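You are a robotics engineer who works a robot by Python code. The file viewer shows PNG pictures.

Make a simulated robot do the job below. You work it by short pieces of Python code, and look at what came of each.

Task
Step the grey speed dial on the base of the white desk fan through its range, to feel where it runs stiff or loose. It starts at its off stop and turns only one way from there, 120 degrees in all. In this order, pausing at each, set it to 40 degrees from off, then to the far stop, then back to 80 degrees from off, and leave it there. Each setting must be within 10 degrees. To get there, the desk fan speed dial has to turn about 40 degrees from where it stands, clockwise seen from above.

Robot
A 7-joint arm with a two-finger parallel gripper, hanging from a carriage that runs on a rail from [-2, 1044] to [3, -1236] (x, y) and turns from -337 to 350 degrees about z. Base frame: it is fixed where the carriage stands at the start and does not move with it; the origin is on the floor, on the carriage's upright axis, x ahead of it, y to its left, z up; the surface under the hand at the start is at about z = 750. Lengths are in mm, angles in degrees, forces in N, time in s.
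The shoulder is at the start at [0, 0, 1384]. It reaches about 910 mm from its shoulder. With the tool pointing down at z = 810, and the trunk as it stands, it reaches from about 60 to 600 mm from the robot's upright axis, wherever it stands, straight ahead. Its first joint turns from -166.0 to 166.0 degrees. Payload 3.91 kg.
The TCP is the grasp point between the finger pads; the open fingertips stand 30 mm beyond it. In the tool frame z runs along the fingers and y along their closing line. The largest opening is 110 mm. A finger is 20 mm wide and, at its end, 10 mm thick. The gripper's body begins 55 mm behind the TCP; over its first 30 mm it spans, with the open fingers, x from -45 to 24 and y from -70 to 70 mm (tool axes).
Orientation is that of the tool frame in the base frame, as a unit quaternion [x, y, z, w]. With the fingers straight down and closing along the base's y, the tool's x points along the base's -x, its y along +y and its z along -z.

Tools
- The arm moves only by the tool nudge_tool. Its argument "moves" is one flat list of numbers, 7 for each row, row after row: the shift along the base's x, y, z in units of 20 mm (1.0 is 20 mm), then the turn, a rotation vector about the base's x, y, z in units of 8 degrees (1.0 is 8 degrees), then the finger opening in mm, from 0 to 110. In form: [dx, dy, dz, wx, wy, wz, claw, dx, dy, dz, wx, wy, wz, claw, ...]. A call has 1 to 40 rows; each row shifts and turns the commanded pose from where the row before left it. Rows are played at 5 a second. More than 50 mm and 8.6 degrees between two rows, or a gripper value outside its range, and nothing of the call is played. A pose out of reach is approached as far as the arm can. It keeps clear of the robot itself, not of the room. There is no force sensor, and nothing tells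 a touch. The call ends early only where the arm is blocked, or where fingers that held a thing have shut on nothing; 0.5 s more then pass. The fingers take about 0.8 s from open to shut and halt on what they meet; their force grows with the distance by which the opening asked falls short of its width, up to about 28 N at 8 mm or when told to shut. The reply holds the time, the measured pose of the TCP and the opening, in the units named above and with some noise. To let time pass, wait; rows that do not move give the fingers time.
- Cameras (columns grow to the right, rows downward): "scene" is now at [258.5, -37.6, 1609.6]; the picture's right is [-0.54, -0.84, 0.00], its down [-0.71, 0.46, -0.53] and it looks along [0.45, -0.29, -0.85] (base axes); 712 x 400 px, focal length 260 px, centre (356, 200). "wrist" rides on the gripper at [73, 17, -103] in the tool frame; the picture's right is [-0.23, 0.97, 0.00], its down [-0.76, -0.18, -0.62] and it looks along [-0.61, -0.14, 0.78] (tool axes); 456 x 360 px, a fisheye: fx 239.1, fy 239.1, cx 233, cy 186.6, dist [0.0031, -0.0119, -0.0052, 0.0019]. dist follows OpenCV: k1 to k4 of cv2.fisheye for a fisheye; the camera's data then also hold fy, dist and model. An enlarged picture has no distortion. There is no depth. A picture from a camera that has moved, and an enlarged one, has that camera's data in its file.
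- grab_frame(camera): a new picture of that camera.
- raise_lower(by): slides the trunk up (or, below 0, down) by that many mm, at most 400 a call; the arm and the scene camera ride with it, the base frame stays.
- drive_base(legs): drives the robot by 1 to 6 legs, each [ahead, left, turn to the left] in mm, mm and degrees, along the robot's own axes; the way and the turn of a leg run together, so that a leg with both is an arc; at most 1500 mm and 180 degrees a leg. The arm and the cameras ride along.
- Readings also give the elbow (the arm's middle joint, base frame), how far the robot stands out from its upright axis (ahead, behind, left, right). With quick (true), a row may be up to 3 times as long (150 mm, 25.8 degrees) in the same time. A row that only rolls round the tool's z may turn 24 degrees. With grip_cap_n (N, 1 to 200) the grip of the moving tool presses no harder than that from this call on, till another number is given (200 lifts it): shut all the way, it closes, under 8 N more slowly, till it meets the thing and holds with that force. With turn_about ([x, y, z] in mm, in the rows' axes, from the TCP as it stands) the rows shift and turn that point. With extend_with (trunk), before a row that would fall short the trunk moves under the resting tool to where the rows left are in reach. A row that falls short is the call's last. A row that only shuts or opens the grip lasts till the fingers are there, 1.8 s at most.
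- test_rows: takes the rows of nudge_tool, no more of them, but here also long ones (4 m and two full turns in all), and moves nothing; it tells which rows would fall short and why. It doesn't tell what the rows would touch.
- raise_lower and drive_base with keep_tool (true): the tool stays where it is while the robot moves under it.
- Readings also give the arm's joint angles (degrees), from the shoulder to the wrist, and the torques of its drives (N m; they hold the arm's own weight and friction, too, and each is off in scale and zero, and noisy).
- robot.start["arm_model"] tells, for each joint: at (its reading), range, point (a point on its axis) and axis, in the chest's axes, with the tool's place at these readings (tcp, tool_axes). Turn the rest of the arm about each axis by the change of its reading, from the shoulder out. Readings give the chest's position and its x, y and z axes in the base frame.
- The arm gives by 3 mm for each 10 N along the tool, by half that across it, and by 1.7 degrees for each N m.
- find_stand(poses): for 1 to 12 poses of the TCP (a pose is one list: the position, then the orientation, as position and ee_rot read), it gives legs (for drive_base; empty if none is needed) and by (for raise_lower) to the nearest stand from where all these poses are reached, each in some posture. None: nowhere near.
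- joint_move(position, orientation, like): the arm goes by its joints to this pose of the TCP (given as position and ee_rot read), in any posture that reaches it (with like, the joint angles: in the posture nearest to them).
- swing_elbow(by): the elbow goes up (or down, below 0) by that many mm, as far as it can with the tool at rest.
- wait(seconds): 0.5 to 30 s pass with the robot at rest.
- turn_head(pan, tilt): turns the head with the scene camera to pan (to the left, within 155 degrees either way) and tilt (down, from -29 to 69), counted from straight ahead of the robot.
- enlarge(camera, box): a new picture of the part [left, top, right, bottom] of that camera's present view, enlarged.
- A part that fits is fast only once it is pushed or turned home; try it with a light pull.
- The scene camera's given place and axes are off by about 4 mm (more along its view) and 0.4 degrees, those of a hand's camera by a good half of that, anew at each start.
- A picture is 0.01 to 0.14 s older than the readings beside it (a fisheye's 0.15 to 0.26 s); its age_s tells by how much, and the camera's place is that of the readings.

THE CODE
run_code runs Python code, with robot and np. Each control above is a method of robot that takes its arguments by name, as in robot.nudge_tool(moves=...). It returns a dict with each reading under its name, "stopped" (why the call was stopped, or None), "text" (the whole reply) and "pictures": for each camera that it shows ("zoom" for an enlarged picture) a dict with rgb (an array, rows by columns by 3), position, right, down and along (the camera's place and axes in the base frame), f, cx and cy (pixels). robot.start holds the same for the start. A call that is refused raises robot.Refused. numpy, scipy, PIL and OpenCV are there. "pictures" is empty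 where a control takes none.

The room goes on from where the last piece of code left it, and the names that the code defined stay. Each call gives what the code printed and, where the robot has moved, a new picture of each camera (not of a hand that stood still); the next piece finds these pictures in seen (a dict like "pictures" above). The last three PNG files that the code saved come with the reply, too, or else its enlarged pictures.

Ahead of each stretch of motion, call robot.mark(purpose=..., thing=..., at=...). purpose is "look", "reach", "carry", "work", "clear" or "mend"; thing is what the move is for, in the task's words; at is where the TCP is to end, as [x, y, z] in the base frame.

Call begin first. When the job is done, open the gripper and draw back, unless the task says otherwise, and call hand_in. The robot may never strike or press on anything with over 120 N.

Request:
begin()

```text
The code runs in /workdir/runs/start0.
time: 0.0
position: [443.4, -90.1, 954.0]
ee_rot: [0.001, 1.0, 0.0, -0.001]
opening: 110.2
joint angles: [6.2, 14.5, 6.2, 100.5, -1.7, -114.9, -13.0]
joint torques: [-0.13, 13.64, 0.27, 6.1, 0.04, 0.08, -0.08]
elbow: [122.8, -19.3, 1047.3]
trunk travel left (down, up): [-306.0, 274.0]
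robot x, y, heading: [2.3, 3.6, -0.1]
stands out: [492.0, 94.0, 94.0, 160.0]
chest position: [-0.9, 0.4, 1383.5]
chest axes: [[1.0, 0.0, 0.0], [0.0, 1.0, 0.0], [0.0, 0.0, 1.0]]
head pan, tilt: [-32.7, 58.0]
at 0 s; pictures: scene, wrist
```

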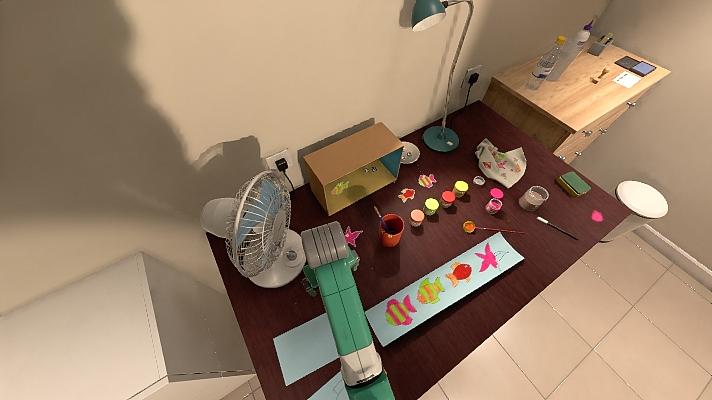

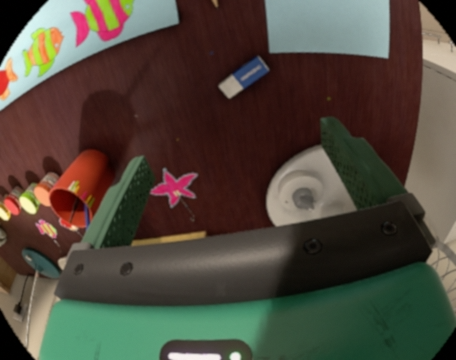

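```python
from PIL import Image
s=robot.start
print({k:v for k,v in s.items() if k not in('pictures','text')})
for k,p in s['pictures'].items(): print(k,{a:b for a,b in p.items() if a!='rgb'})
a=robot.enlarge(camera='scene',box=[190,160,340,300]); A=a['pictures']['zoom']; Image.fromarray(A['rgb']).save('a.png')
b=robot.enlarge(camera='scene',box=[265,230,320,285]); B=b['pictures']['zoom']; Image.fromarray(B['rgb']).save('b.png')
c=robot.enlarge(camera='wrist',box=[265,155,350,235]); C=c['pictures']['zoom']; Image.fromarray(C['rgb']).save('c.png')
for p in (A,B,C): print(p['rgb'].shape,{a:b for a,b in p.items() if a!='rgb'})
```

```text
{'stopped': None, 'time': 0.0, 'position': [443.4, -90.1, 954.0], 'ee_rot': [0.001, 1.0, 0.0, -0.001], 'opening': 110.2, 'joint angles': [6.2, 14.5, 6.2, 100.5, -1.7, -114.9, -13.0], 'joint torques': [-0.13, 13.64, 0.27, 6.1, 0.04, 0.08, -0.08], 'elbow': [122.8, -19.3, 1047.3], 'trunk travel left (down, up)': [-306.0, 274.0], 'robot x, y, heading': [2.3, 3.6, -0.1], 'stands out': [492.0, 94.0, 94.0, 160.0], 'chest position': [-0.9, 0.4, 1383.5], 'chest axes': [[1.0, 0.0, 0.0], [0.0, 1.0, 0.0], [0.0, 0.0, 1.0]], 'head pan, tilt': [-32.7, 58.0], 'arm_model': {'at': [6.22, 14.45, 6.25, 100.53, -1.73, -114.89, -12.99], 'range': [[-164.0, 164.0], [-66.0, 124.0], [-147.0, 147.0], [2.0, 147.0], [-164.0, 164.0], [-115.0, 115.0], [-172.0, 172.0]], 'point': [[0.0, 0.0, 102.8], [0.0, 0.0, 0.0], [26.5, -2.9, -103.3], [123.7, -17.6, -335.0], [236.7, -42.5, -322.7], [443.7, -90.2, -224.1], [443.7, -90.3, -294.1]], 'axis': [[0.0, 0.0, -1.0], [-0.1083, -0.9941, 0.0], [0.2481, -0.027, -0.9684], [-0.2124, -0.9768, -0.0271], [0.8839, -0.2039, 0.4208], [-0.2249, -0.9744, 0.0003], [-0.0001, -0.0003, -1.0]], 'slides': [False, False, False, False, False, False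, False], 'tcp': [443.7, -90.3, -429.1], 'tool_axes': [[-1.0, 0.0002, 0.0001], [0.0002, 1.0, -0.0003], [-0.0001, -0.0003, -1.0]]}}
scene {'position': array([ 258.5,  -37.6, 1609.6]), 'right': array([-0.5403, -0.8415,  0.    ]), 'down': array([-0.7139,  0.4583, -0.5295]), 'along': array([ 0.4455, -0.2861, -0.8483]), 'f': 260.5, 'cx': 356.0, 'cy': 200.0, 'age_s': 0.038}
wrist {'position': array([ 372.4,  -73.6, 1058. ]), 'right': array([0.2278, 0.9737, 0.0014]), 'down': array([ 0.7605, -0.1788,  0.6242]), 'along': array([ 0.608 , -0.1411, -0.7813]), 'f': 239.1, 'cx': 233.0, 'cy': 186.6, 'fy': 239.1, 'dist': array([ 0.0031, -0.0119, -0.0052,  0.0019]), 'model': 'fisheye', 'age_s': 0.227}
(400, 712, 3) {'position': array([ 258.5,  -37.6, 1609.6]), 'right': array([-0.5403, -0.8415,  0.    ]), 'down': array([-0.7139,  0.4583, -0.5295]), 'along': array([ 0.4455, -0.2861, -0.8483]), 'f': 744.2, 'cx': 616.0, 'cy': 114.3, 'age_s': 0.038}
(400, 712, 3) {'position': array([ 258.5,  -37.6, 1609.6]), 'right': array([-0.5403, -0.8415,  0.    ]), 'down': array([-0.7139,  0.4583, -0.5295]), 'along': array([ 0.4455, -0.2861, -0.8483]), 'f': 1894.3, 'cx': 817.8, 'cy': -218.2, 'age_s': 0.038}
(456, 456, 3) {'position': array([ 372.4,  -73.6, 1058. ]), 'right': array([0.2278, 0.9737, 0.0014]), 'down': array([ 0.7605, -0.1788,  0.6242]), 'along': array([ 0.608 , -0.1411, -0.7813]), 'f': 1121.9, 'cx': -151.2, 'cy': 183.6, 'age_s': 0.227}
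at 0 s; pictures: a.png, b.png, c.png
```

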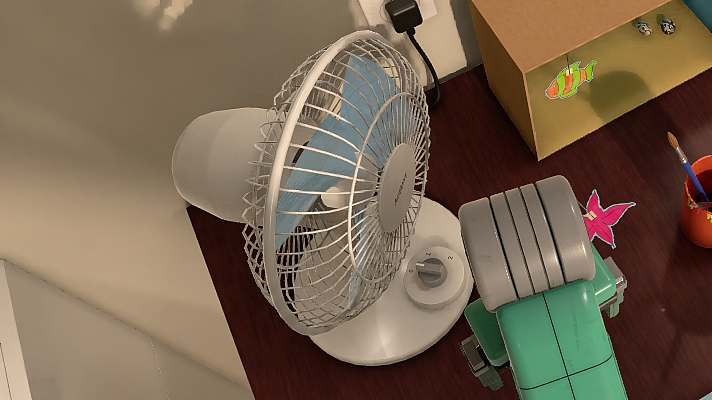

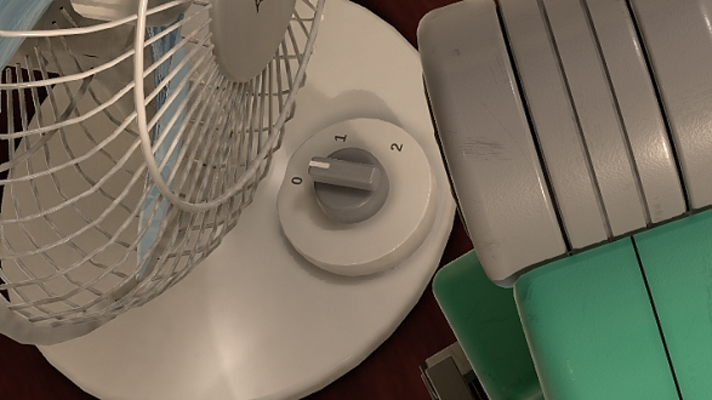

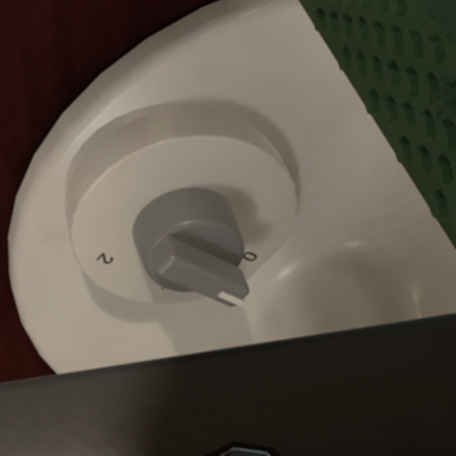

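```python
import cv2
from scipy.spatial.transform import Rotation as R
def ray(p,u,v):
    x=(u-p['cx'])/p['f']; y=(v-p['cy'])/p.get('fy',p['f'])
    if p.get('model')=='fisheye':
        K=np.array([[p['f'],0,p['cx']],[0,p['fy'],p['cy']],[0,0,1.]])
        x,y=cv2.fisheye.undistortPoints(np.array([[[u,v]]],float),K,np.array(p['dist']))[0,0]
    d=x*np.array(p['right'])+y*np.array(p['down'])+np.array(p['along'])
    return np.array(p['position'],float),d/np.linalg.norm(d)
def atz(p,u,v,z):
    o,d=ray(p,u,v); return o+d*(z-o[2])/d[2]
def tri(*obs):
    M=np.zeros((3,3));b=np.zeros(3);rs=[ray(*o) for o in obs]
    for o,d in rs:
        P=np.eye(3)-np.outer(d,d);M+=P;b+=P@o
    x=np.linalg.solve(M,b)
    return x.round(1),[round(float(np.linalg.norm(np.cross(x-o,d))),1) for o,d in rs]
def proj(p,X):
    d=np.atleast_2d(X)-np.array(p['position'])
    c=np.stack([d@np.array(p[k]) for k in('right','down','along')],1)
    if p.get('model')=='fisheye':
        r=np.hypot(c[:,0],c[:,1]);th=np.arctan2(r,c[:,2]);k=p['dist']
        td=th*(1+k[0]*th**2+k[1]*th**4+k[2]*th**6+k[3]*th**8)
        return np.stack([p['cx']+p['f']*td*c[:,0]/r,p['cy']+p['fy']*td*c[:,1]/r],1)
    return np.stack([p['cx']+p['f']*c[:,0]/c[:,2],p['cy']+p['f']*c[:,1]/c[:,2]],1)
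print('pointer tip',tri((B,310,163),(C,243,303)))
print('pointer inner',tri((B,329,166),(C,220,294)))
print('bar tail',tri((B,374,175),(C,164,268)))
print('0',tri((B,297,181),(C,250,257)))
print('2',tri((B,397,147),(C,105,259)))
b=robot.enlarge(camera='scene',box=[278,243,304,269]); B2=b['pictures']['zoom']
Image.fromarray(B2['rgb']).resize((1424,800),Image.LANCZOS).save('b.png')
b=robot.enlarge(camera='scene',box=[215,165,315,230]); A2=b['pictures']['zoom']
Image.fromarray(A['rgb']).resize((1424,800),Image.LANCZOS).save('a.png')
Image.fromarray(s['pictures']['wrist']['rgb']).resize((1368,1080),Image.LANCZOS).save('c.png')
```

```text
pointer tip (array([628.2, -12.2, 819.9]), [0.9, 0.9])
pointer inner (array([622.3, -18.7, 820.5]), [1.0, 1.0])
bar tail (array([608.1, -33.8, 820.2]), [1.3, 1.3])
0 (array([636. ,  -2.9, 793.6]), [1.0, 1.0])
2 (array([625.8, -47.9, 794.3]), [1.0, 1.0])
at 0 s; pictures: b.png, a.png, c.png
```

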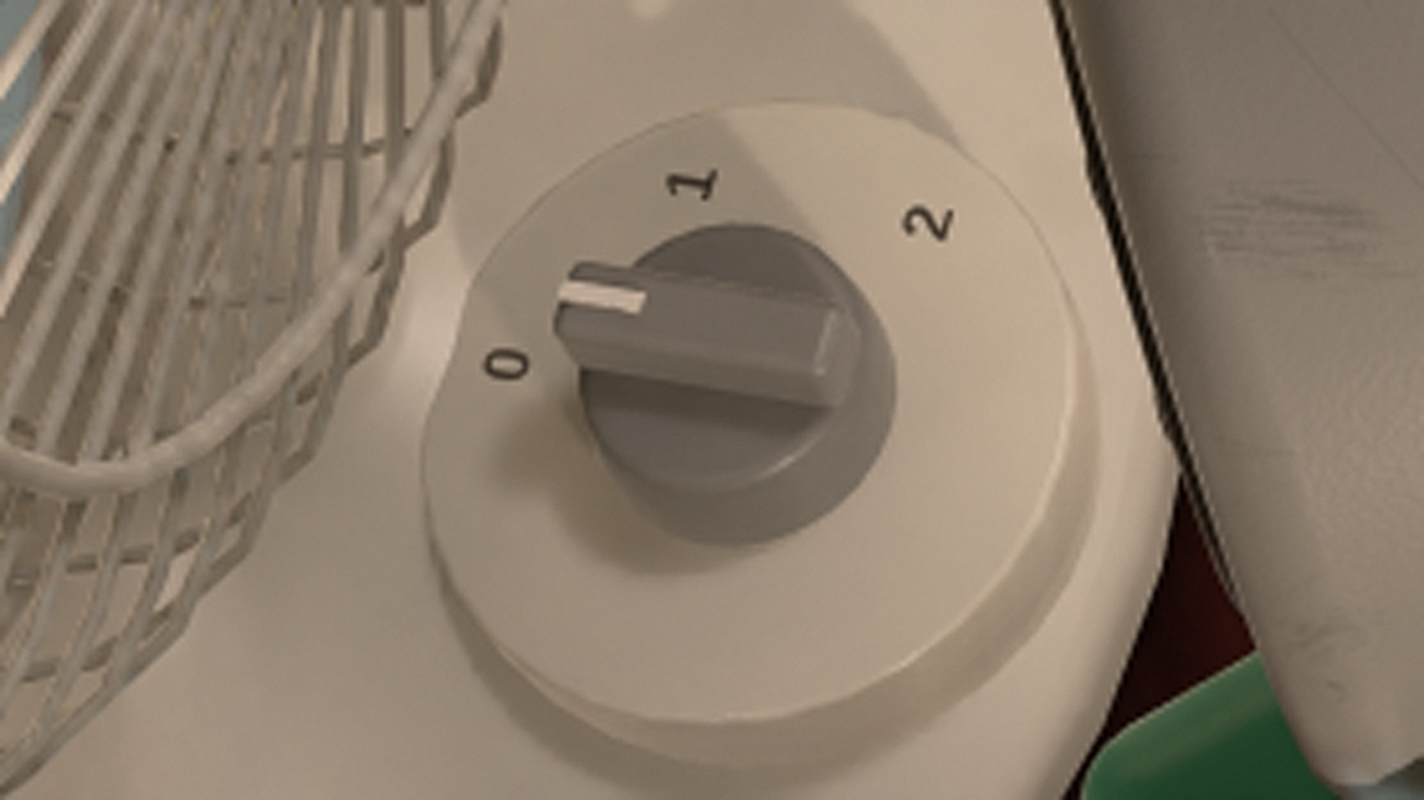

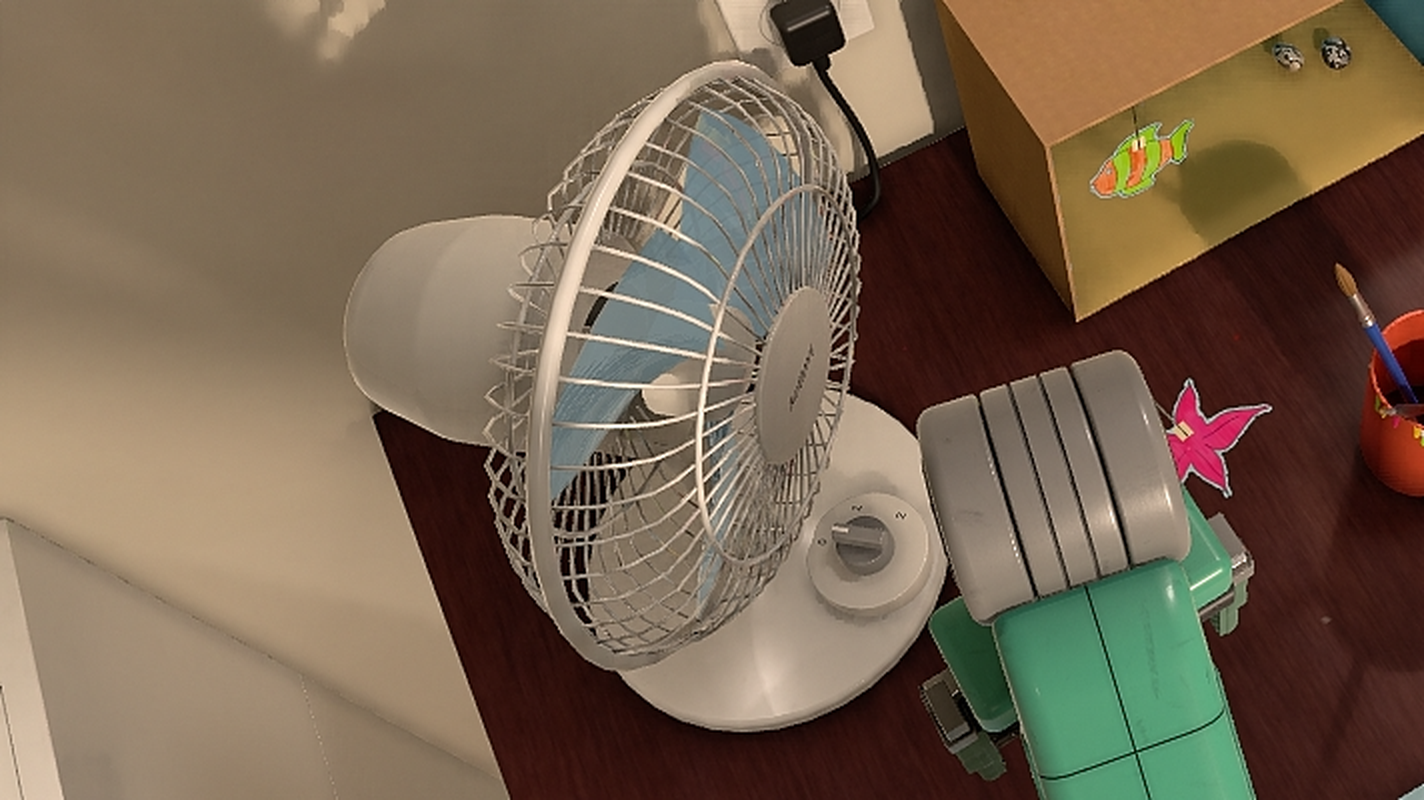

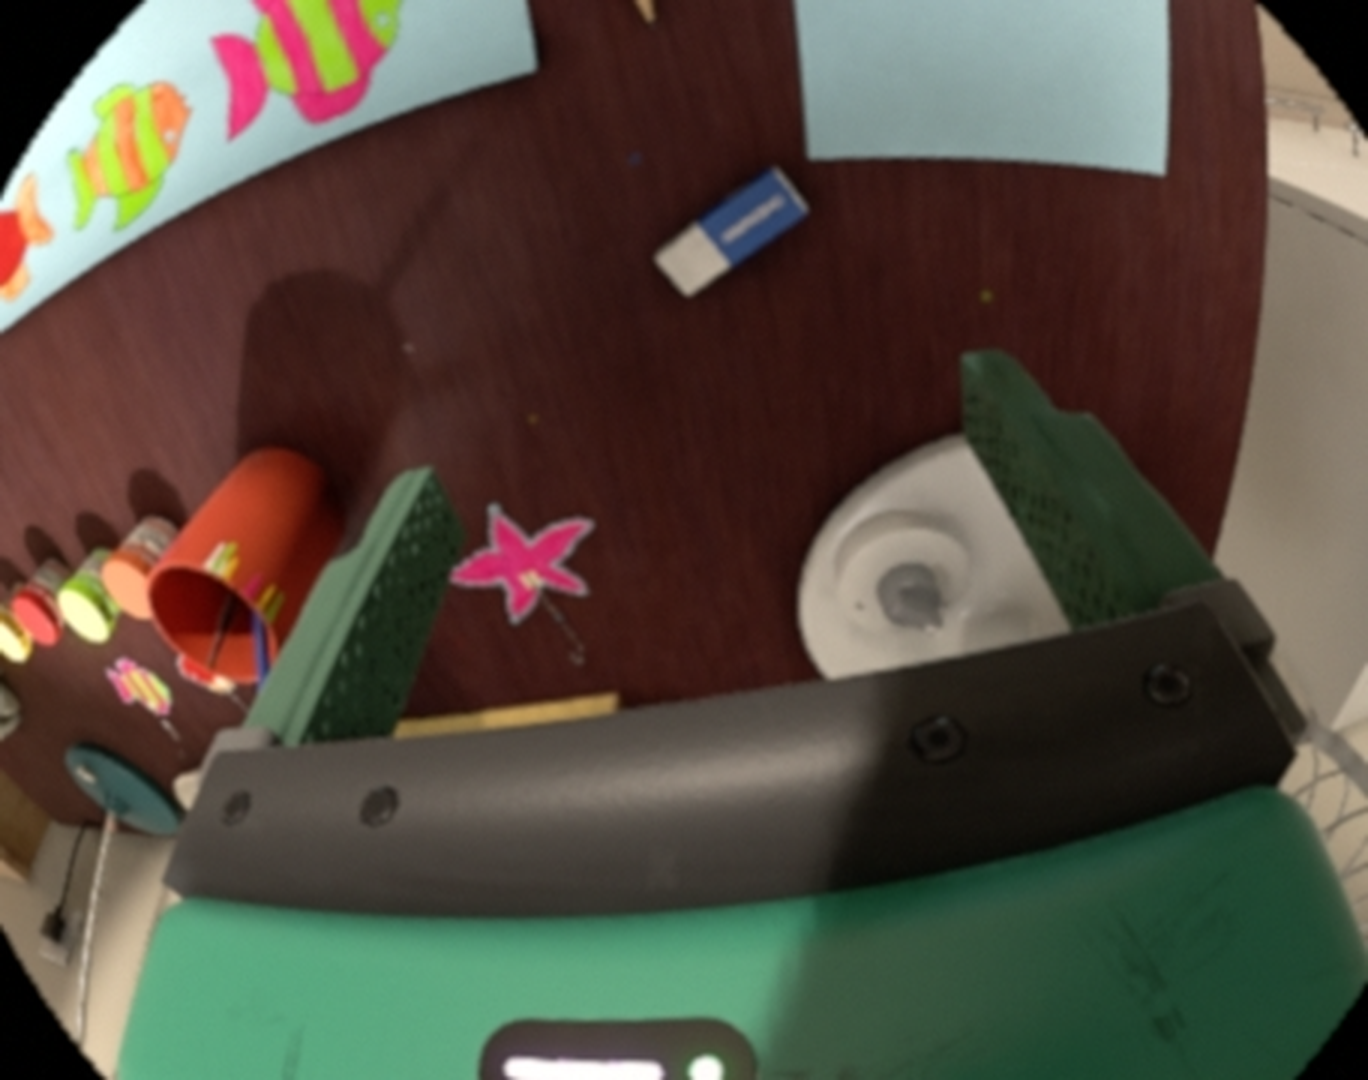

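```python
from scipy.optimize import least_squares
W=s['pictures']['wrist'];S=s['pictures']['scene']
c=robot.enlarge(camera='wrist',box=[400,215,456,300]); C2=c['pictures']['zoom']; Image.fromarray(C2['rgb']).resize((912,912),Image.LANCZOS).save('c.png')
rim=np.array([(735,66),(690,83),(650,125),(610,182),(575,260),(555,330),(543,420),(541,500),(550,580),(578,638),(612,663)])/2
inner=np.array([(810,187),(770,212),(730,280),(708,360),(700,450),(712,530),(745,567),(780,545),(850,260),(840,207)])/2
hub=np.array([(808,287),(780,312),(762,365),(757,420),(778,462),(805,437),(827,370),(829,320)])/2
def nvec(az,el): return np.array([np.cos(el)*np.cos(az),np.cos(el)*np.sin(az),np.sin(el)])
def cres(p,pts,c,n,r):
    e1=np.cross(n,[0,0,1.]) if abs(n[2])<.9 else np.cross(n,[0,1.,0]);e1/=np.linalg.norm(e1);e2=np.cross(n,e1)
    t=np.linspace(0,2*np.pi,3000)
    P=proj(p,c+r*(np.outer(np.cos(t),e1)+np.outer(np.sin(t),e2)))
    out=[]
    for q in pts:
        i=np.argmin(((P[:-1]-q)**2).sum(1));d=P[i+1]-P[i];d/=np.linalg.norm(d);w=q-P[i]
        out.append(d[0]*w[1]-d[1]*w[0])
    return np.array(out)
for zc in (950,975,1000,1025,1050):
    def f(x):
        c=np.array([x[0],x[1],zc]);n=nvec(x[2],x[3])
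        return np.concatenate([cres(A,rim,c,n,x[4]),cres(A,inner,c+n*x[5],n,x[6]),cres(A,hub,c+n*x[7],n,x[8])])
    c0=atz(A,335,183,zc)
    r=least_squares(f,[c0[0],c0[1],np.radians(-120),0.1,120,40,70,45,30],x_scale=[10,10,.1,.1,10,10,10,10,10])
    x=r.x;c=np.array([x[0],x[1],zc]);n=nvec(x[2],x[3])
    print(zc,x[:2].round(),np.degrees(x[2:4]).round(1),x[4:].round(),round(r.cost,1),'hub',(c+n*x[7]).round(),cres(W,np.array([(1340/3,752/3)]),c,n,x[4]))
base=np.array([(620,675),(680,718),(760,732),(850,708),(910,650),(945,570),(905,425),(860,398)])/2
def fitc(P):
    P=np.array(P)[:,:2];M=np.c_[2*P,np.ones(len(P))];k=np.linalg.lstsq(M,(P**2).sum(1),rcond=None)[0];return k[:2].round(1),np.sqrt(k[2]+k[0]**2+k[1]**2).round(1)
print('base',fitc([atz(A,*q,758) for q in base]))
```

```text
950 [680.   0.] [-1.321e+02  1.000e-01] [146.  41.  93.  45.  44.] 8.1 hub [650. -33. 950.] [4.1555653]
975 [664.  -1.] [-1.321e+02  1.000e-01] [141.  39.  89.  43.  42.] 8.1 hub [635. -33. 975.] [-0.73403857]
1000 [648.  -3.] [-1.321e+02  1.000e-01] [135.  38.  86.  42.  40.] 8.1 hub [ 620.  -33. 1000.] [-3.23754271]
1025 [632.  -4.] [-1.321e+02  1.000e-01] [129.  36.  82.  40.  39.] 8.1 hub [ 605.  -34. 1025.] [-1.93253321]
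1050 [616.  -5.] [-1.321e+02  1.000e-01] [124.  35.  79.  38.  37.] 8.1 hub [ 590.  -34. 1050.] [4.61851439]
base (array([663. ,  25.7]), np.float64(105.7))
at 0 s; pictures: c.png
```

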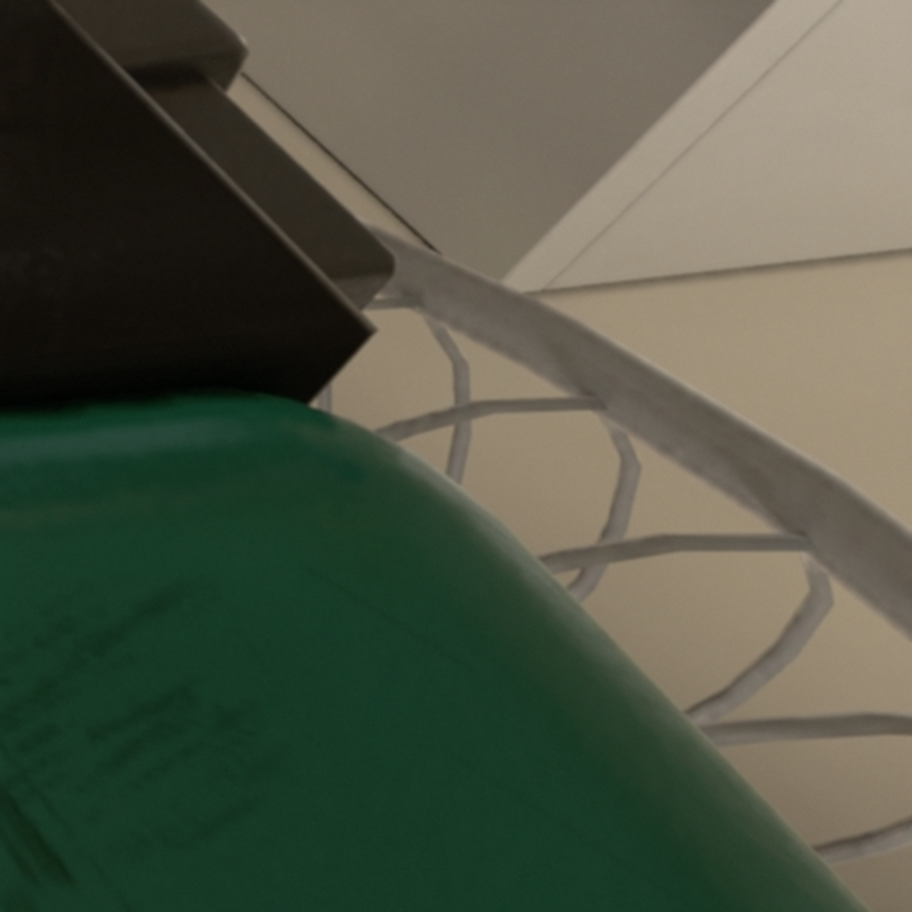

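```python
np.set_printoptions(suppress=True,linewidth=160)
# joint fit of cage with wrist view of rim
rimW=np.array([(440,285),(560,345),(680,420),(800,505),(890,575)])/2
def f(x):
    c=x[[0,1,9]];n=nvec(x[2],x[3])
    return np.concatenate([cres(A,rim,c,n,x[4]),cres(A,inner,c+n*x[5],n,x[6]),cres(A,hub,c+n*x[7],n,x[8]),0.2*cres(C2,rimW,c,n,x[4])])
r=least_squares(f,[632,-4,np.radians(-132),0,129,36,82,40,39,1025],x_scale=[10,10,.1,.1,10,10,10,10,10,10]);print(r.x.round(2),r.cost)
# plate & knob
plate=np.array([(790,98),(900,118),(1000,195),(1060,300),(1072,420),(1010,560),(900,665),(730,718),(570,690),(470,600),(424,470),(480,270),(560,180),(660,122)])/2
print('plate',fitc([atz(B2,*q,794) for q in plate]))
plateW=np.array([(72,235),(90,190),(140,152),(200,135),(260,150),(293,190),(285,240),(90,280),(130,300)])
print('plateW',fitc([atz(C,*q,794) for q in plateW]))
kb=np.array([(660,520),(730,545),(800,528),(860,480),(893,410),(893,360)])/2
print('knob foot',fitc([atz(B2,*q,794) for q in kb]))
kbW=np.array([(134,228),(145,205),(170,191),(195,187),(220,194),(232,207)])
print('knob footW',fitc([atz(C,*q,794) for q in kbW]))
kt=np.array([(640,262),(690,230),(750,223),(810,248),(852,305),(853,380),(790,462),(700,490),(625,460),(585,400)])/2
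for z in (808,811,814): print('knob top',z,fitc([atz(B2,*q,z) for q in kt]))
# finger pads
p0=np.array(s['position']);R0=R.from_quat(s['ee_rot'])
def ontool(p,u,v,ax,val):
    o,d=ray(p,u,v);o=R0.inv().apply(o-p0);d=R0.inv().apply(d);return (o+d*(val-o[ax])/d[ax]).round(1)
for q in [(432,470),(464,525),(462,548),(395,735),(300,742),(370,590)]: print('L',q,ontool(W,q[0]/3,q[1]/3,1,-55))
for q in [(962,358),(965,435),(1070,630),(1150,610),(1050,470)]: print('R',q,ontool(W,q[0]/3,q[1]/3,1,55))
print('table',[atz(S,*q,750).round() for q in [(206,233),(265,398),(420,398),(630,212),(480,101)]])
print('cup',atz(S,392,224,850),tri((S,392,224),(W,215/3,622/3)),'brush',atz(S,375,207,920))
print('box',[atz(S,*q,750).round() for q in [(329,215),(398,180),(310,190)]])
c=robot.enlarge(camera='wrist',box=[60,140,180,260]); C3=c['pictures']['zoom']; Image.fromarray(C3['rgb']).resize((912,912),Image.LANCZOS).save('c.png')
b=robot.enlarge(camera='scene',box=[280,200,420,310]); A3=b['pictures']['zoom']
Image.fromarray(A3['rgb']).resize((1424,800),Image.LANCZOS).save('a.png')
```

```text
[ 640.05   -2.69   -2.31   -0.    130.75   37.86   84.04   41.85   39.43 1014.23] 12.862915987000116
plate (array([617.9, -21.7]), np.float64(34.1))
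plateW (array([617.8, -24.2]), np.float64(34.1))
knob foot (array([617.6, -21.9]), np.float64(15.0))
knob footW (array([617.8, -23.9]), np.float64(15.3))
knob top 808 (array([618.1, -21.8]), np.float64(14.3))
knob top 811 (array([616.7, -21.8]), np.float64(14.3))
knob top 814 (array([615.4, -21.9]), np.float64(14.2))
L (432, 470) [ 11.  -55.   19.6]
L (464, 525) [ -5.1 -55.   21.5]
L (462, 548) [ -7.5 -55.   16.1]
L (395, 735) [ -8.1 -55.  -34.9]
L (300, 742) [ 11.  -55.  -51.3]
L (370, 590) [ 10.8 -55.  -18.5]
R (962, 358) [10.6 55.  21.5]
R (965, 435) [-7.1 55.  21.6]
R (1070, 630) [ -8.6  55.  -34.7]
R (1150, 610) [ 13.2  55.  -53.3]
R (1050, 470) [ 11.6  55.  -21.6]
table [array([884., 203., 750.]), array([321., 207., 750.]), array([ 101., -137.,  750.]), array([  105., -1170.,   750.]), array([  869., -1181.,   750.])]
cup [ 516.80852802 -342.57047676  850.        ] (array([ 515.2, -340.8,  854.5]), [0.1, 0.1]) brush [ 567.83743916 -305.56456661  920.        ]
box [array([ 709., -206.,  750.]), array([ 698., -524.,  750.]), array([ 849., -199.,  750.])]
at 0 s; pictures: c.png, a.png
```

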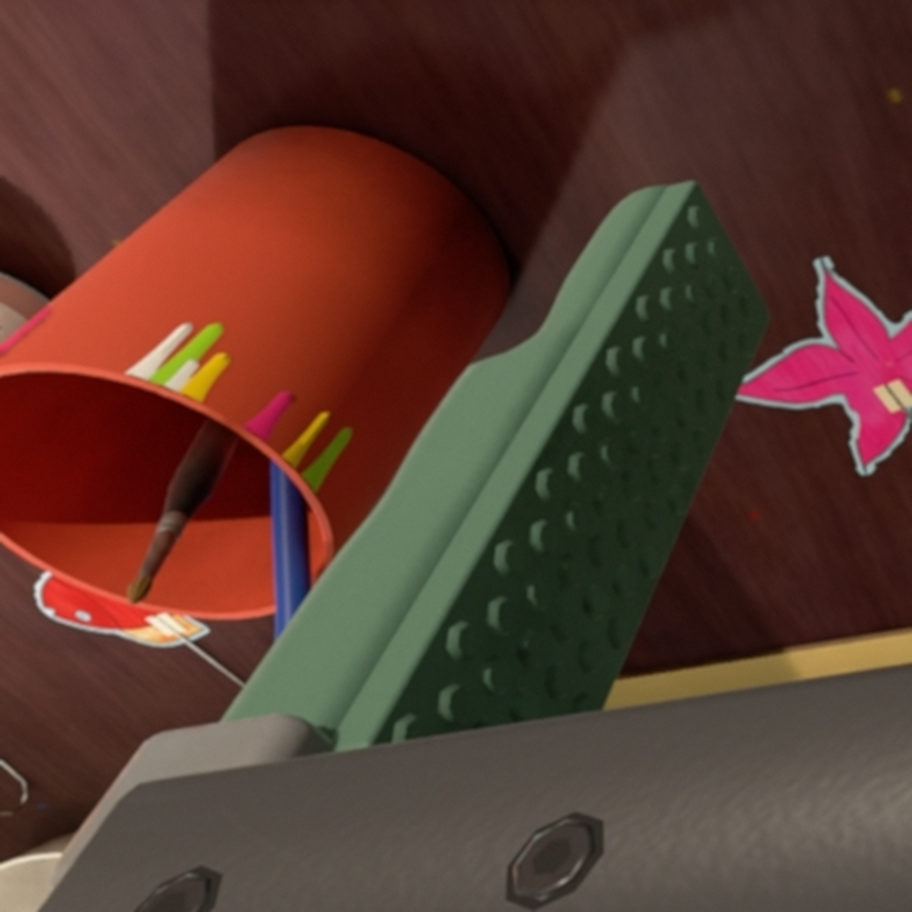

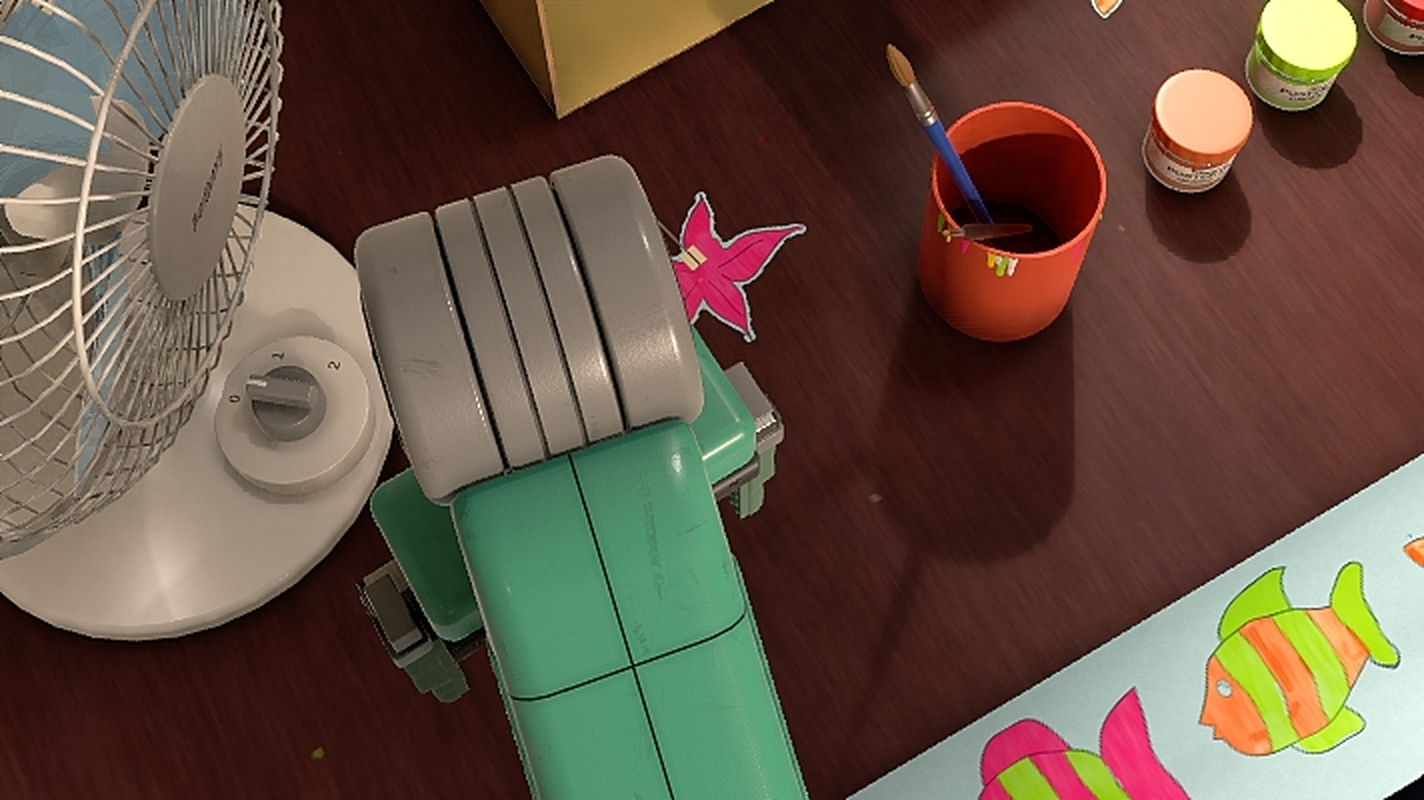

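```python
D=np.array([617.8,-23.3,808.])
FRONT=-132.4
def Rtool(az,t):
    # az: azimuth of the hand's tail, t: tilt from vertical; camera side down
    a=np.radians(az);t=np.radians(t)
    z=-np.array([np.cos(a)*np.sin(t),np.sin(a)*np.sin(t),np.cos(t)])
    x=np.array([np.cos(a)*np.cos(t),np.sin(a)*np.cos(t),-np.sin(t)])
    return R.from_matrix(np.c_[x,np.cross(z,x),z])
def box(x0,x1,y0,y1,z0,z1,st=5):
    g=np.meshgrid(*[np.linspace(a,b,int(abs(b-a)/st)+2) for a,b in((x0,x1),(y0,y1),(z0,z1))]);return np.stack([k.ravel() for k in g],1)
HAND=np.vstack([box(-10,10,-40,40,-55,30),box(-45,24,-70,70,-85,-55),box(-45,35,-70,70,-135,-85),box(50,100,-10,45,-135,-85),box(-45,45,-45,45,-165,-135),box(-52,52,-52,52,-250,-165)])
prof=np.array([(0,43),(40,43),(84,40),(105,35),(120,26),(130,14),(135,4),(135,-4),(128,-25),(110,-45),(60,-55),(58,-170),(0,-170)],float)
PP=np.vstack([np.linspace(prof[i],prof[i+1],20) for i in range(len(prof)-1)])
from scipy.spatial import cKDTree
KT=cKDTree(PP)
CC=np.array([640,-2.7,1014.]);NN=nvec(np.radians(FRONT),0)
def clear(P):
    d=P-CC;a=d@NN;r=np.linalg.norm(d-np.outer(a,NN),axis=1)
    dist,_=KT.query(np.c_[r,a])
    ins=(r<135)&(a<np.interp(r,prof[:7,0],prof[:7,1]))&(a>-50)
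    dist[ins]*=-1
    return dist.min(),dist.argmin()
def pose(az,t,g=21):
    Q=Rtool(az,t);return D-Q.apply([0,0,g]),Q
for t in (30,35,40,45,50,55,60,65):
    print(t,[round(clear(pose(FRONT+ph,t)[0]+pose(FRONT+ph,t)[1].apply(HAND))[0]) for ph in (0,20,30,40,50,60,70,80,90,100,120)])
for q in [(375,490),(410,470),(445,638),(755,440),(693,330)]:
    print(q,[ontool(A3,q[0]/2,q[1]/2,2,z) for z in(-70,-100,-130)])
o=tri((A3,460/2,699/2),(W,962/3,358/3));print(R0.inv().apply(o[0]-p0),o[1])
o=tri((A3,739/2,515/2),(C3,693/2,181/2));print(R0.inv().apply(o[0]-p0),o[1])
```

```text
30 [1, -9, -19, -30, -40, -44, -46, -47, -49, -49, -52]
35 [8, -1, -9, -19, -30, -39, -43, -46, -46, -47, -48]
40 [15, 6, 0, -9, -19, -28, -35, -41, -44, -45, -45]
45 [23, 13, 7, -1, -9, -18, -25, -30, -34, -38, -39]
50 [30, 20, 14, 7, -1, -8, -14, -19, -23, -26, -27]
55 [38, 28, 21, 13, 7, 1, -5, -9, -15, -21, -21]
60 [45, 35, 28, 20, 14, 8, 4, 0, -15, -20, -21]
65 [53, 43, 36, 28, 21, 15, 11, 8, 6, 4, -21]
(375, 490) [array([-34.4,  53.5, -70. ]), array([ -23.1,   53.4, -100. ]), array([ -11.8,   53.3, -130. ])]
(410, 470) [array([-34.2,  41.3, -70. ]), array([ -22.9,   41.8, -100. ]), array([ -11.6,   42.4, -130. ])]
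(445, 638) [array([ 17.7,  56. , -70. ]), array([  26.3,   55.8, -100. ]), array([  34.9,   55.6, -130. ])]
(755, 440) [array([ 16.2, -55.7, -70. ]), array([  24.9,  -50.2, -100. ]), array([  33.6,  -44.6, -130. ])]
(693, 330) [array([-26.2, -58.6, -70. ]), array([ -15.3,  -52.9, -100. ]), array([  -4.4,  -47.2, -130. ])]
[ 6.6521735  60.38674783 34.31325217] [2.6, 2.6]
[ 12.36355027 -52.32486355  15.92486355] [1.1, 1.1]
at 0 s; pictures: none, as the robot has not moved
```

```python
o1,d1=ray(C3,278/2,465/2);_,d2=ray(C3,293/2,615/2);n=np.cross(d1,d2)
def pl(u,v):
    o,d=ray(A3,u/2,v/2);return o+d*((o1-o)@n)/(d@n)
BR=pl(893,47);print('blue brush',pl(985,220).round(),pl(935,130).round(),BR.round())
print('brown tip',tri((A3,1030/2,228/2),(C3,133/2,600/2)))
# box top front-left corner: above its foot
ft=atz(A,1078/2,320/2,750);print('box foot',ft.round(),[atz(A,1047/2,147/2,z).round() for z in (880,900,920,940)])
am=s['arm_model'];AT=np.array(am['at']);RG=np.array(am['range']);PT=np.array(am['point']);AX=np.array(am['axis'])
def fk(q,ch):
    Rm=np.eye(3);t=np.zeros(3);pts=[]
    for i in range(7):
        pts.append(Rm@PT[i]+t+ch)
        Ri=R.from_rotvec(AX[i]/np.linalg.norm(AX[i])*np.radians(q[i]-AT[i])).as_matrix()
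        t=t+Rm@(PT[i]-Ri@PT[i]);Rm=Rm@Ri
    return Rm@np.array(am['tcp'])+t+ch,R.from_matrix(Rm@np.array(am['tool_axes']).T),np.array(pts)
def ik(p,Q,ch,q0):
    def f(q):
        a,b,_=fk(q,ch);return np.r_[a-p,300*(b*Q.inv()).as_rotvec(),0.02*(q-q0)]
    r=least_squares(f,np.clip(q0,RG[:,0]+.01,RG[:,1]-.01),bounds=(RG[:,0],RG[:,1]));return r.x,np.linalg.norm(r.fun[:6])
D=np.array([617.8,-23.3,810.5])
ps=[list(pose(a,62,20)[0])+list(pose(a,62,20)[1].as_quat()) for a in (-87,-107,-127,-147,-167,-187,-207)]
print(robot.find_stand(poses=ps)['text'])
for cy,cz in ((-130,1200),(-130,1170),(-200,1200),(-200,1170),(-260,1180)):
    ch=np.array([0,cy,cz]);q=np.array(s['joint angles']);print(cy,cz)
    for u in np.linspace(0,1,8):
        q,e=ik(p0+(pose(-87,62,20)[0]-p0)*u,Rtool(-180+93*u,62*u),np.array([0,cy,1384+(cz-1384)*u]),q)
    for a in range(-87,-208,-20):
        q,e=ik(*pose(a,62,20),ch,q);P=fk(q,ch)[2];print('  ',a,q.round(),round(e,1),'elbow',P[3].round(),'wrist',P[5].round())
```

```text
blue brush [ 512. -323.  834.] [ 544. -314.  877.] [ 573. -310.  911.]
brown tip (array([ 489.6, -305.4,  902.7]), [14.1, 14.1])
box foot [ 705. -204.  750.] [array([ 750., -222.,  880.]), array([ 736., -217.,  900.]), array([ 723., -212.,  920.]), array([ 709., -206.,  940.])]
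legs: [[0.3, -147.8, 0.0]]
by: -300.0
-130 1200
   -87 [  11.   51.   -9.   30.   68.  -94. -102.] 0.0 elbow [ 296. -181. 1007.] wrist [ 628. -222.  916.]
   -107 [ 12.  32.  -5.  64.  64. -84. -80.] 0.0 elbow [ 216. -171.  918.] wrist [ 560. -213.  916.]
   -127 [  9.  20.  -4.  82.  55. -69. -62.] 0.0 elbow [ 155. -151.  879.] wrist [ 498. -182.  916.]
   -147 [  3.  12.  -4.  94.  37. -54. -40.] 0.0 elbow [ 109. -134.  860.] wrist [ 451. -131.  916.]
   -167 [ -5.   8.  -4.  98.   6. -45.  -6.] 0.0 elbow [  88. -120.  853.] wrist [424. -68. 916.]
   -187 [-13.  10.  -5.  96. -28. -50.  32.] 0.0 elbow [  96. -104.  857.] wrist [421.   1. 916.]
   -207 [-20.  17.  -6.  87. -48. -66.  58.] 0.0 elbow [130. -80. 871.] wrist [441.  67. 916.]
-130 1170
   -87 [ 12.  49.  -9.  40.  69. -97. -96.] 0.0 elbow [ 287. -183.  964.] wrist [ 628. -222.  916.]
   -107 [ 12.  32.  -6.  69.  64. -86. -76.] 0.0 elbow [ 217. -172.  889.] wrist [ 560. -213.  916.]
   -127 [  9.  21.  -4.  86.  53. -72. -58.] 0.0 elbow [ 159. -153.  851.] wrist [ 498. -182.  916.]
   -147 [  4.  13.  -4.  98.  35. -58. -36.] 0.0 elbow [ 115. -135.  832.] wrist [ 451. -131.  916.]
   -167 [ -4.   9.  -5. 102.   5. -50.  -5.] 0.0 elbow [  94. -120.  825.] wrist [424. -68. 916.]
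   -187 [-12.  11.  -6. 100. -26. -55.  29.] 0.0 elbow [ 102. -104.  828.] wrist [421.   1. 916.]
   -207 [-18.  18.  -7.  91. -47. -69.  54.] 0.0 elbow [136. -80. 843.] wrist [441.  67. 916.]
-200 1200
   -87 [  1.  48.   4.  35.  58. -92. -99.] 0.0 elbow [ 291. -206.  992.] wrist [ 628. -222.  916.]
   -107 [ -4.  31.   8.  66.  56. -82. -78.] 0.0 elbow [ 214. -192.  914.] wrist [ 560. -213.  916.]
   -127 [ -9.  20.  10.  83.  48. -66. -59.] 0.0 elbow [ 154. -181.  878.] wrist [ 498. -182.  916.]
   -147 [-17.  13.  10.  93.  28. -50. -34.] 0.0 elbow [ 112. -173.  861.] wrist [ 451. -131.  916.]
   -167 [-27.  11.  11.  95.  -5. -44.   3.] 0.0 elbow [  95. -160.  858.] wrist [424. -68. 916.]
   -187 [-34.  14.  11.  91. -37. -52.  38.] 0.0 elbow [ 106. -136.  865.] wrist [421.   1. 916.]
   -207 [-38.  23.  10.  79. -56. -66.  62.] 0.0 elbow [138. -99. 886.] wrist [441.  67. 916.]
-200 1170
   -87 [  0.  47.   4.  43.  59. -96. -93.] 0.0 elbow [ 284. -204.  953.] wrist [ 628. -222.  916.]
   -107 [ -4.  31.   8.  71.  56. -84. -74.] 0.0 elbow [ 215. -192.  885.] wrist [ 560. -213.  916.]
   -127 [ -9.  21.   9.  87.  46. -69. -56.] 0.0 elbow [ 158. -181.  850.] wrist [ 498. -182.  916.]
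   -147 [-16.  14.   9.  96.  27. -54. -31.] 0.0 elbow [ 117. -172.  833.] wrist [ 451. -131.  916.]
   -167 [-26.  12.  10.  99.  -5. -49.   3.] 0.0 elbow [ 101. -158.  830.] wrist [424. -68. 916.]
   -187 [-33.  15.   9.  94. -35. -56.  35.] 0.0 elbow [ 112. -134.  837.] wrist [421.   1. 916.]
   -207 [-37.  23.   8.  83. -55. -69.  58.] 0.0 elbow [142. -99. 858.] wrist [441.  67. 916.]
-260 1180
   -87 [ -5.  47.   3.  41.  60. -89. -92.] 0.0 elbow [ 286. -239.  966.] wrist [ 628. -222.  916.]
   -107 [ -9.  31.   6.  69.  55. -78. -72.] 0.0 elbow [ 214. -231.  895.] wrist [ 560. -213.  916.]
   -127 [-15.  21.   8.  84.  43. -62. -52.] 0.0 elbow [ 159. -224.  862.] wrist [ 498. -182.  916.]
   -147 [-23.  15.   9.  93.  20. -49. -24.] 0.0 elbow [ 122. -214.  847.] wrist [ 451. -131.  916.]
   -167 [-33.  15.  11.  93. -14. -47.  12.] 0.0 elbow [ 110. -196.  846.] wrist [424. -68. 916.]
   -187 [-40.  20.  11.  87. -42. -56.  43.] 0.0 elbow [ 123. -166.  858.] wrist [421.   1. 916.]
   -207 [-43.  29.  10.  72. -59. -70.  65.] 0.0 elbow [ 154. -125.  887.] wrist [441.  67. 916.]
at 0 s; pictures: scene, wrist
```

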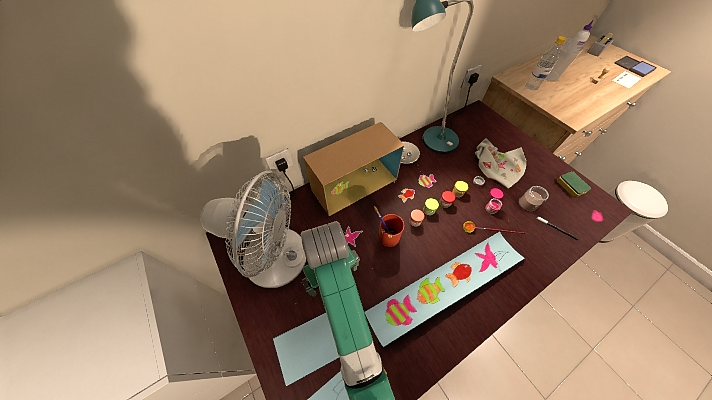

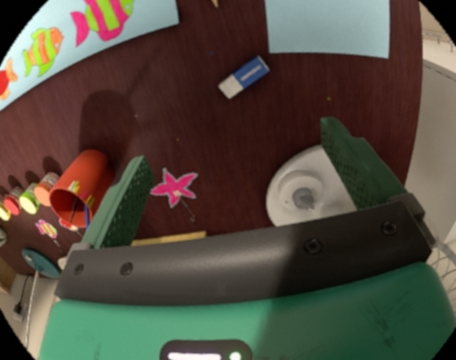

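```python
cmd=[p0.copy(),R0]
def mkrows(poses,ops):
    p,Q=cmd;rows=[]
    for (a,b),o in zip(poses,np.broadcast_to(ops,len(poses))):
        rows+=list((a-p)/20)+list(np.degrees((b*Q.inv()).as_rotvec())/8)+[float(o)];p,Q=a,b
    return [float(v) for v in rows]
def go(poses,ops,**k):
    global last
    last=robot.nudge_tool(moves=mkrows(poses,ops),**k);cmd[:]=poses[-1];print(last['text']);return last
def ease(n): 
    u=np.arange(1,n+1)/n;return 0.5*u+0.5*(3*u*u-2*u**3)
def line(p1,Q1,n):
    p,Q=cmd;w=(Q1*Q.inv()).as_rotvec()
    return [(p+(p1-p)*u,R.from_rotvec(w*u)*Q) for u in ease(n)]
P1=np.array([562,-75,863.])
path=line(P1,Rtool(-122,58),13)
print([round(clear(a+b.apply(HAND))[0]) for a,b in path],[round((a+b.apply(HAND))[:,2].min()) for a,b in path])
ops=np.maximum(56,110-6*np.arange(1,14))
t=robot.test_rows(moves=mkrows(path,ops));print(t['text'])
```

```text
[76, 75, 76, 77, 78, 81, 84, 83, 78, 73, 67, 62, 59] [918, 911, 903, 894, 885, 877, 868, 861, 855, 849, 845, 833, 823]
every row is in reach
at 0 s; pictures: scene, wrist
```

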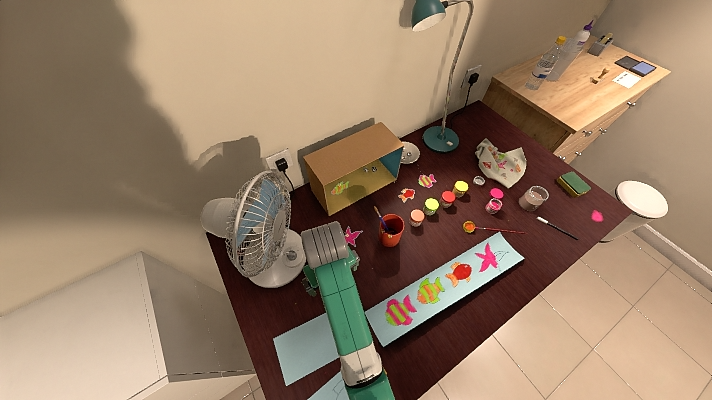

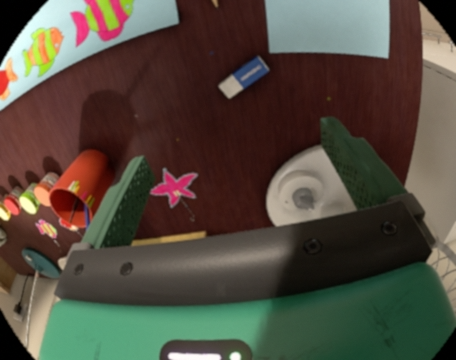

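```python
robot.mark(purpose='reach',thing='grey speed dial of the desk fan',at=[float(v) for v in P1])
r1=go(path,ops)
```

```text
time: 3.1
position: [560.9, -74.2, 863.4]
ee_rot: [-0.424, 0.763, 0.234, 0.427]
opening: 56.1
joint angles: [18.0, 26.5, 13.5, 51.5, 53.3, -80.6, -99.4]
joint torques: [-0.69, 17.34, 0.11, 6.22, 0.96, 0.06, -0.05]
elbow: [182.8, -67.4, 1083.3]
joints allow a turn about the tool's z of: [280.0, -70.0]
trunk travel left (down, up): [-306.0, 274.0]
robot x, y, heading: [2.3, 3.6, -0.1]
stands out: [610.0, 94.0, 94.0, 286.0]
chest position: [-1.1, 0.5, 1383.5]
chest axes: [[1.0, 0.0, -0.0003], [0.0, 1.0, 0.0001], [0.0003, -0.0001, 1.0]]
head pan, tilt: [-32.7, 58.0]
at 3 s; pictures: scene, wrist
```

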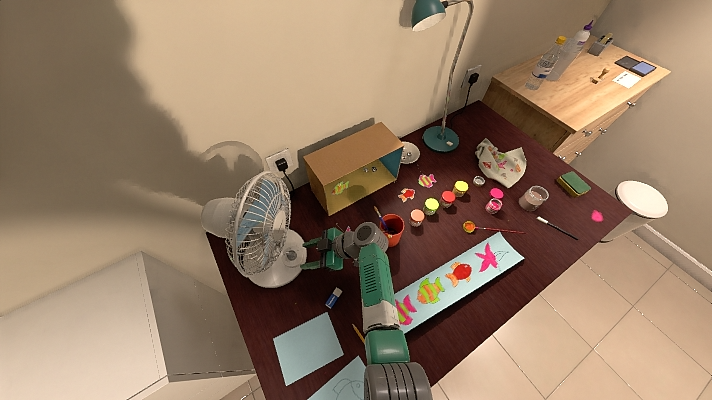

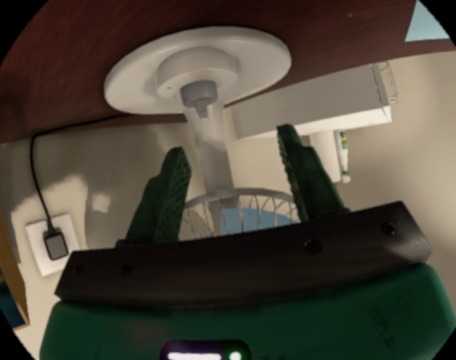

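```python
def zoom(cam,bx,fn,k=2,pts=None):
    p=robot.enlarge(camera=cam,box=bx)['pictures']['zoom'];save(p,fn,k,pts);return p
def save(p,fn,k=2,pts=None):
    im=cv2.resize(p['rgb'],None,fx=k,fy=k,interpolation=cv2.INTER_CUBIC)
    if pts is not None:
        for u,v in proj(p,pts)*k:
            if abs(u)<1e4 and abs(v)<1e4: cv2.circle(im,(int(round(u)),int(round(v))),1,(255,0,0),-1)
    Image.fromarray(im).save(fn)
def circ(c,n,r,m=60):
    n=np.array(n,float);e1=np.cross(n,[0,0,1.]) if abs(n[2])<.9 else np.cross(n,[0,1.,0]);e1/=np.linalg.norm(e1);e2=np.cross(n,e1)
    t=np.linspace(0,2*np.pi,m,endpoint=False);return np.array(c)+r*(np.outer(np.cos(t),e1)+np.outer(np.sin(t),e2))
Z=[0,0,1]
def model(): return np.vstack([circ([D[0],D[1],794],Z,34.1),circ([D[0],D[1],794],Z,15.1),circ([D[0],D[1],808.5],Z,14.3),circ(CC,NN,131,300),circ(CC+38*NN,NN,84,200)])
W1=seen['wrist']
C4=zoom('wrist',[150,40,250,140],'c.png',2,model())
C5=zoom('wrist',[150,100,330,280],'b.png',2,model())
A4=zoom('scene',[275,205,395,285],'a.png',2)
```

```text
at 3 s; pictures: c.png, b.png, a.png
```

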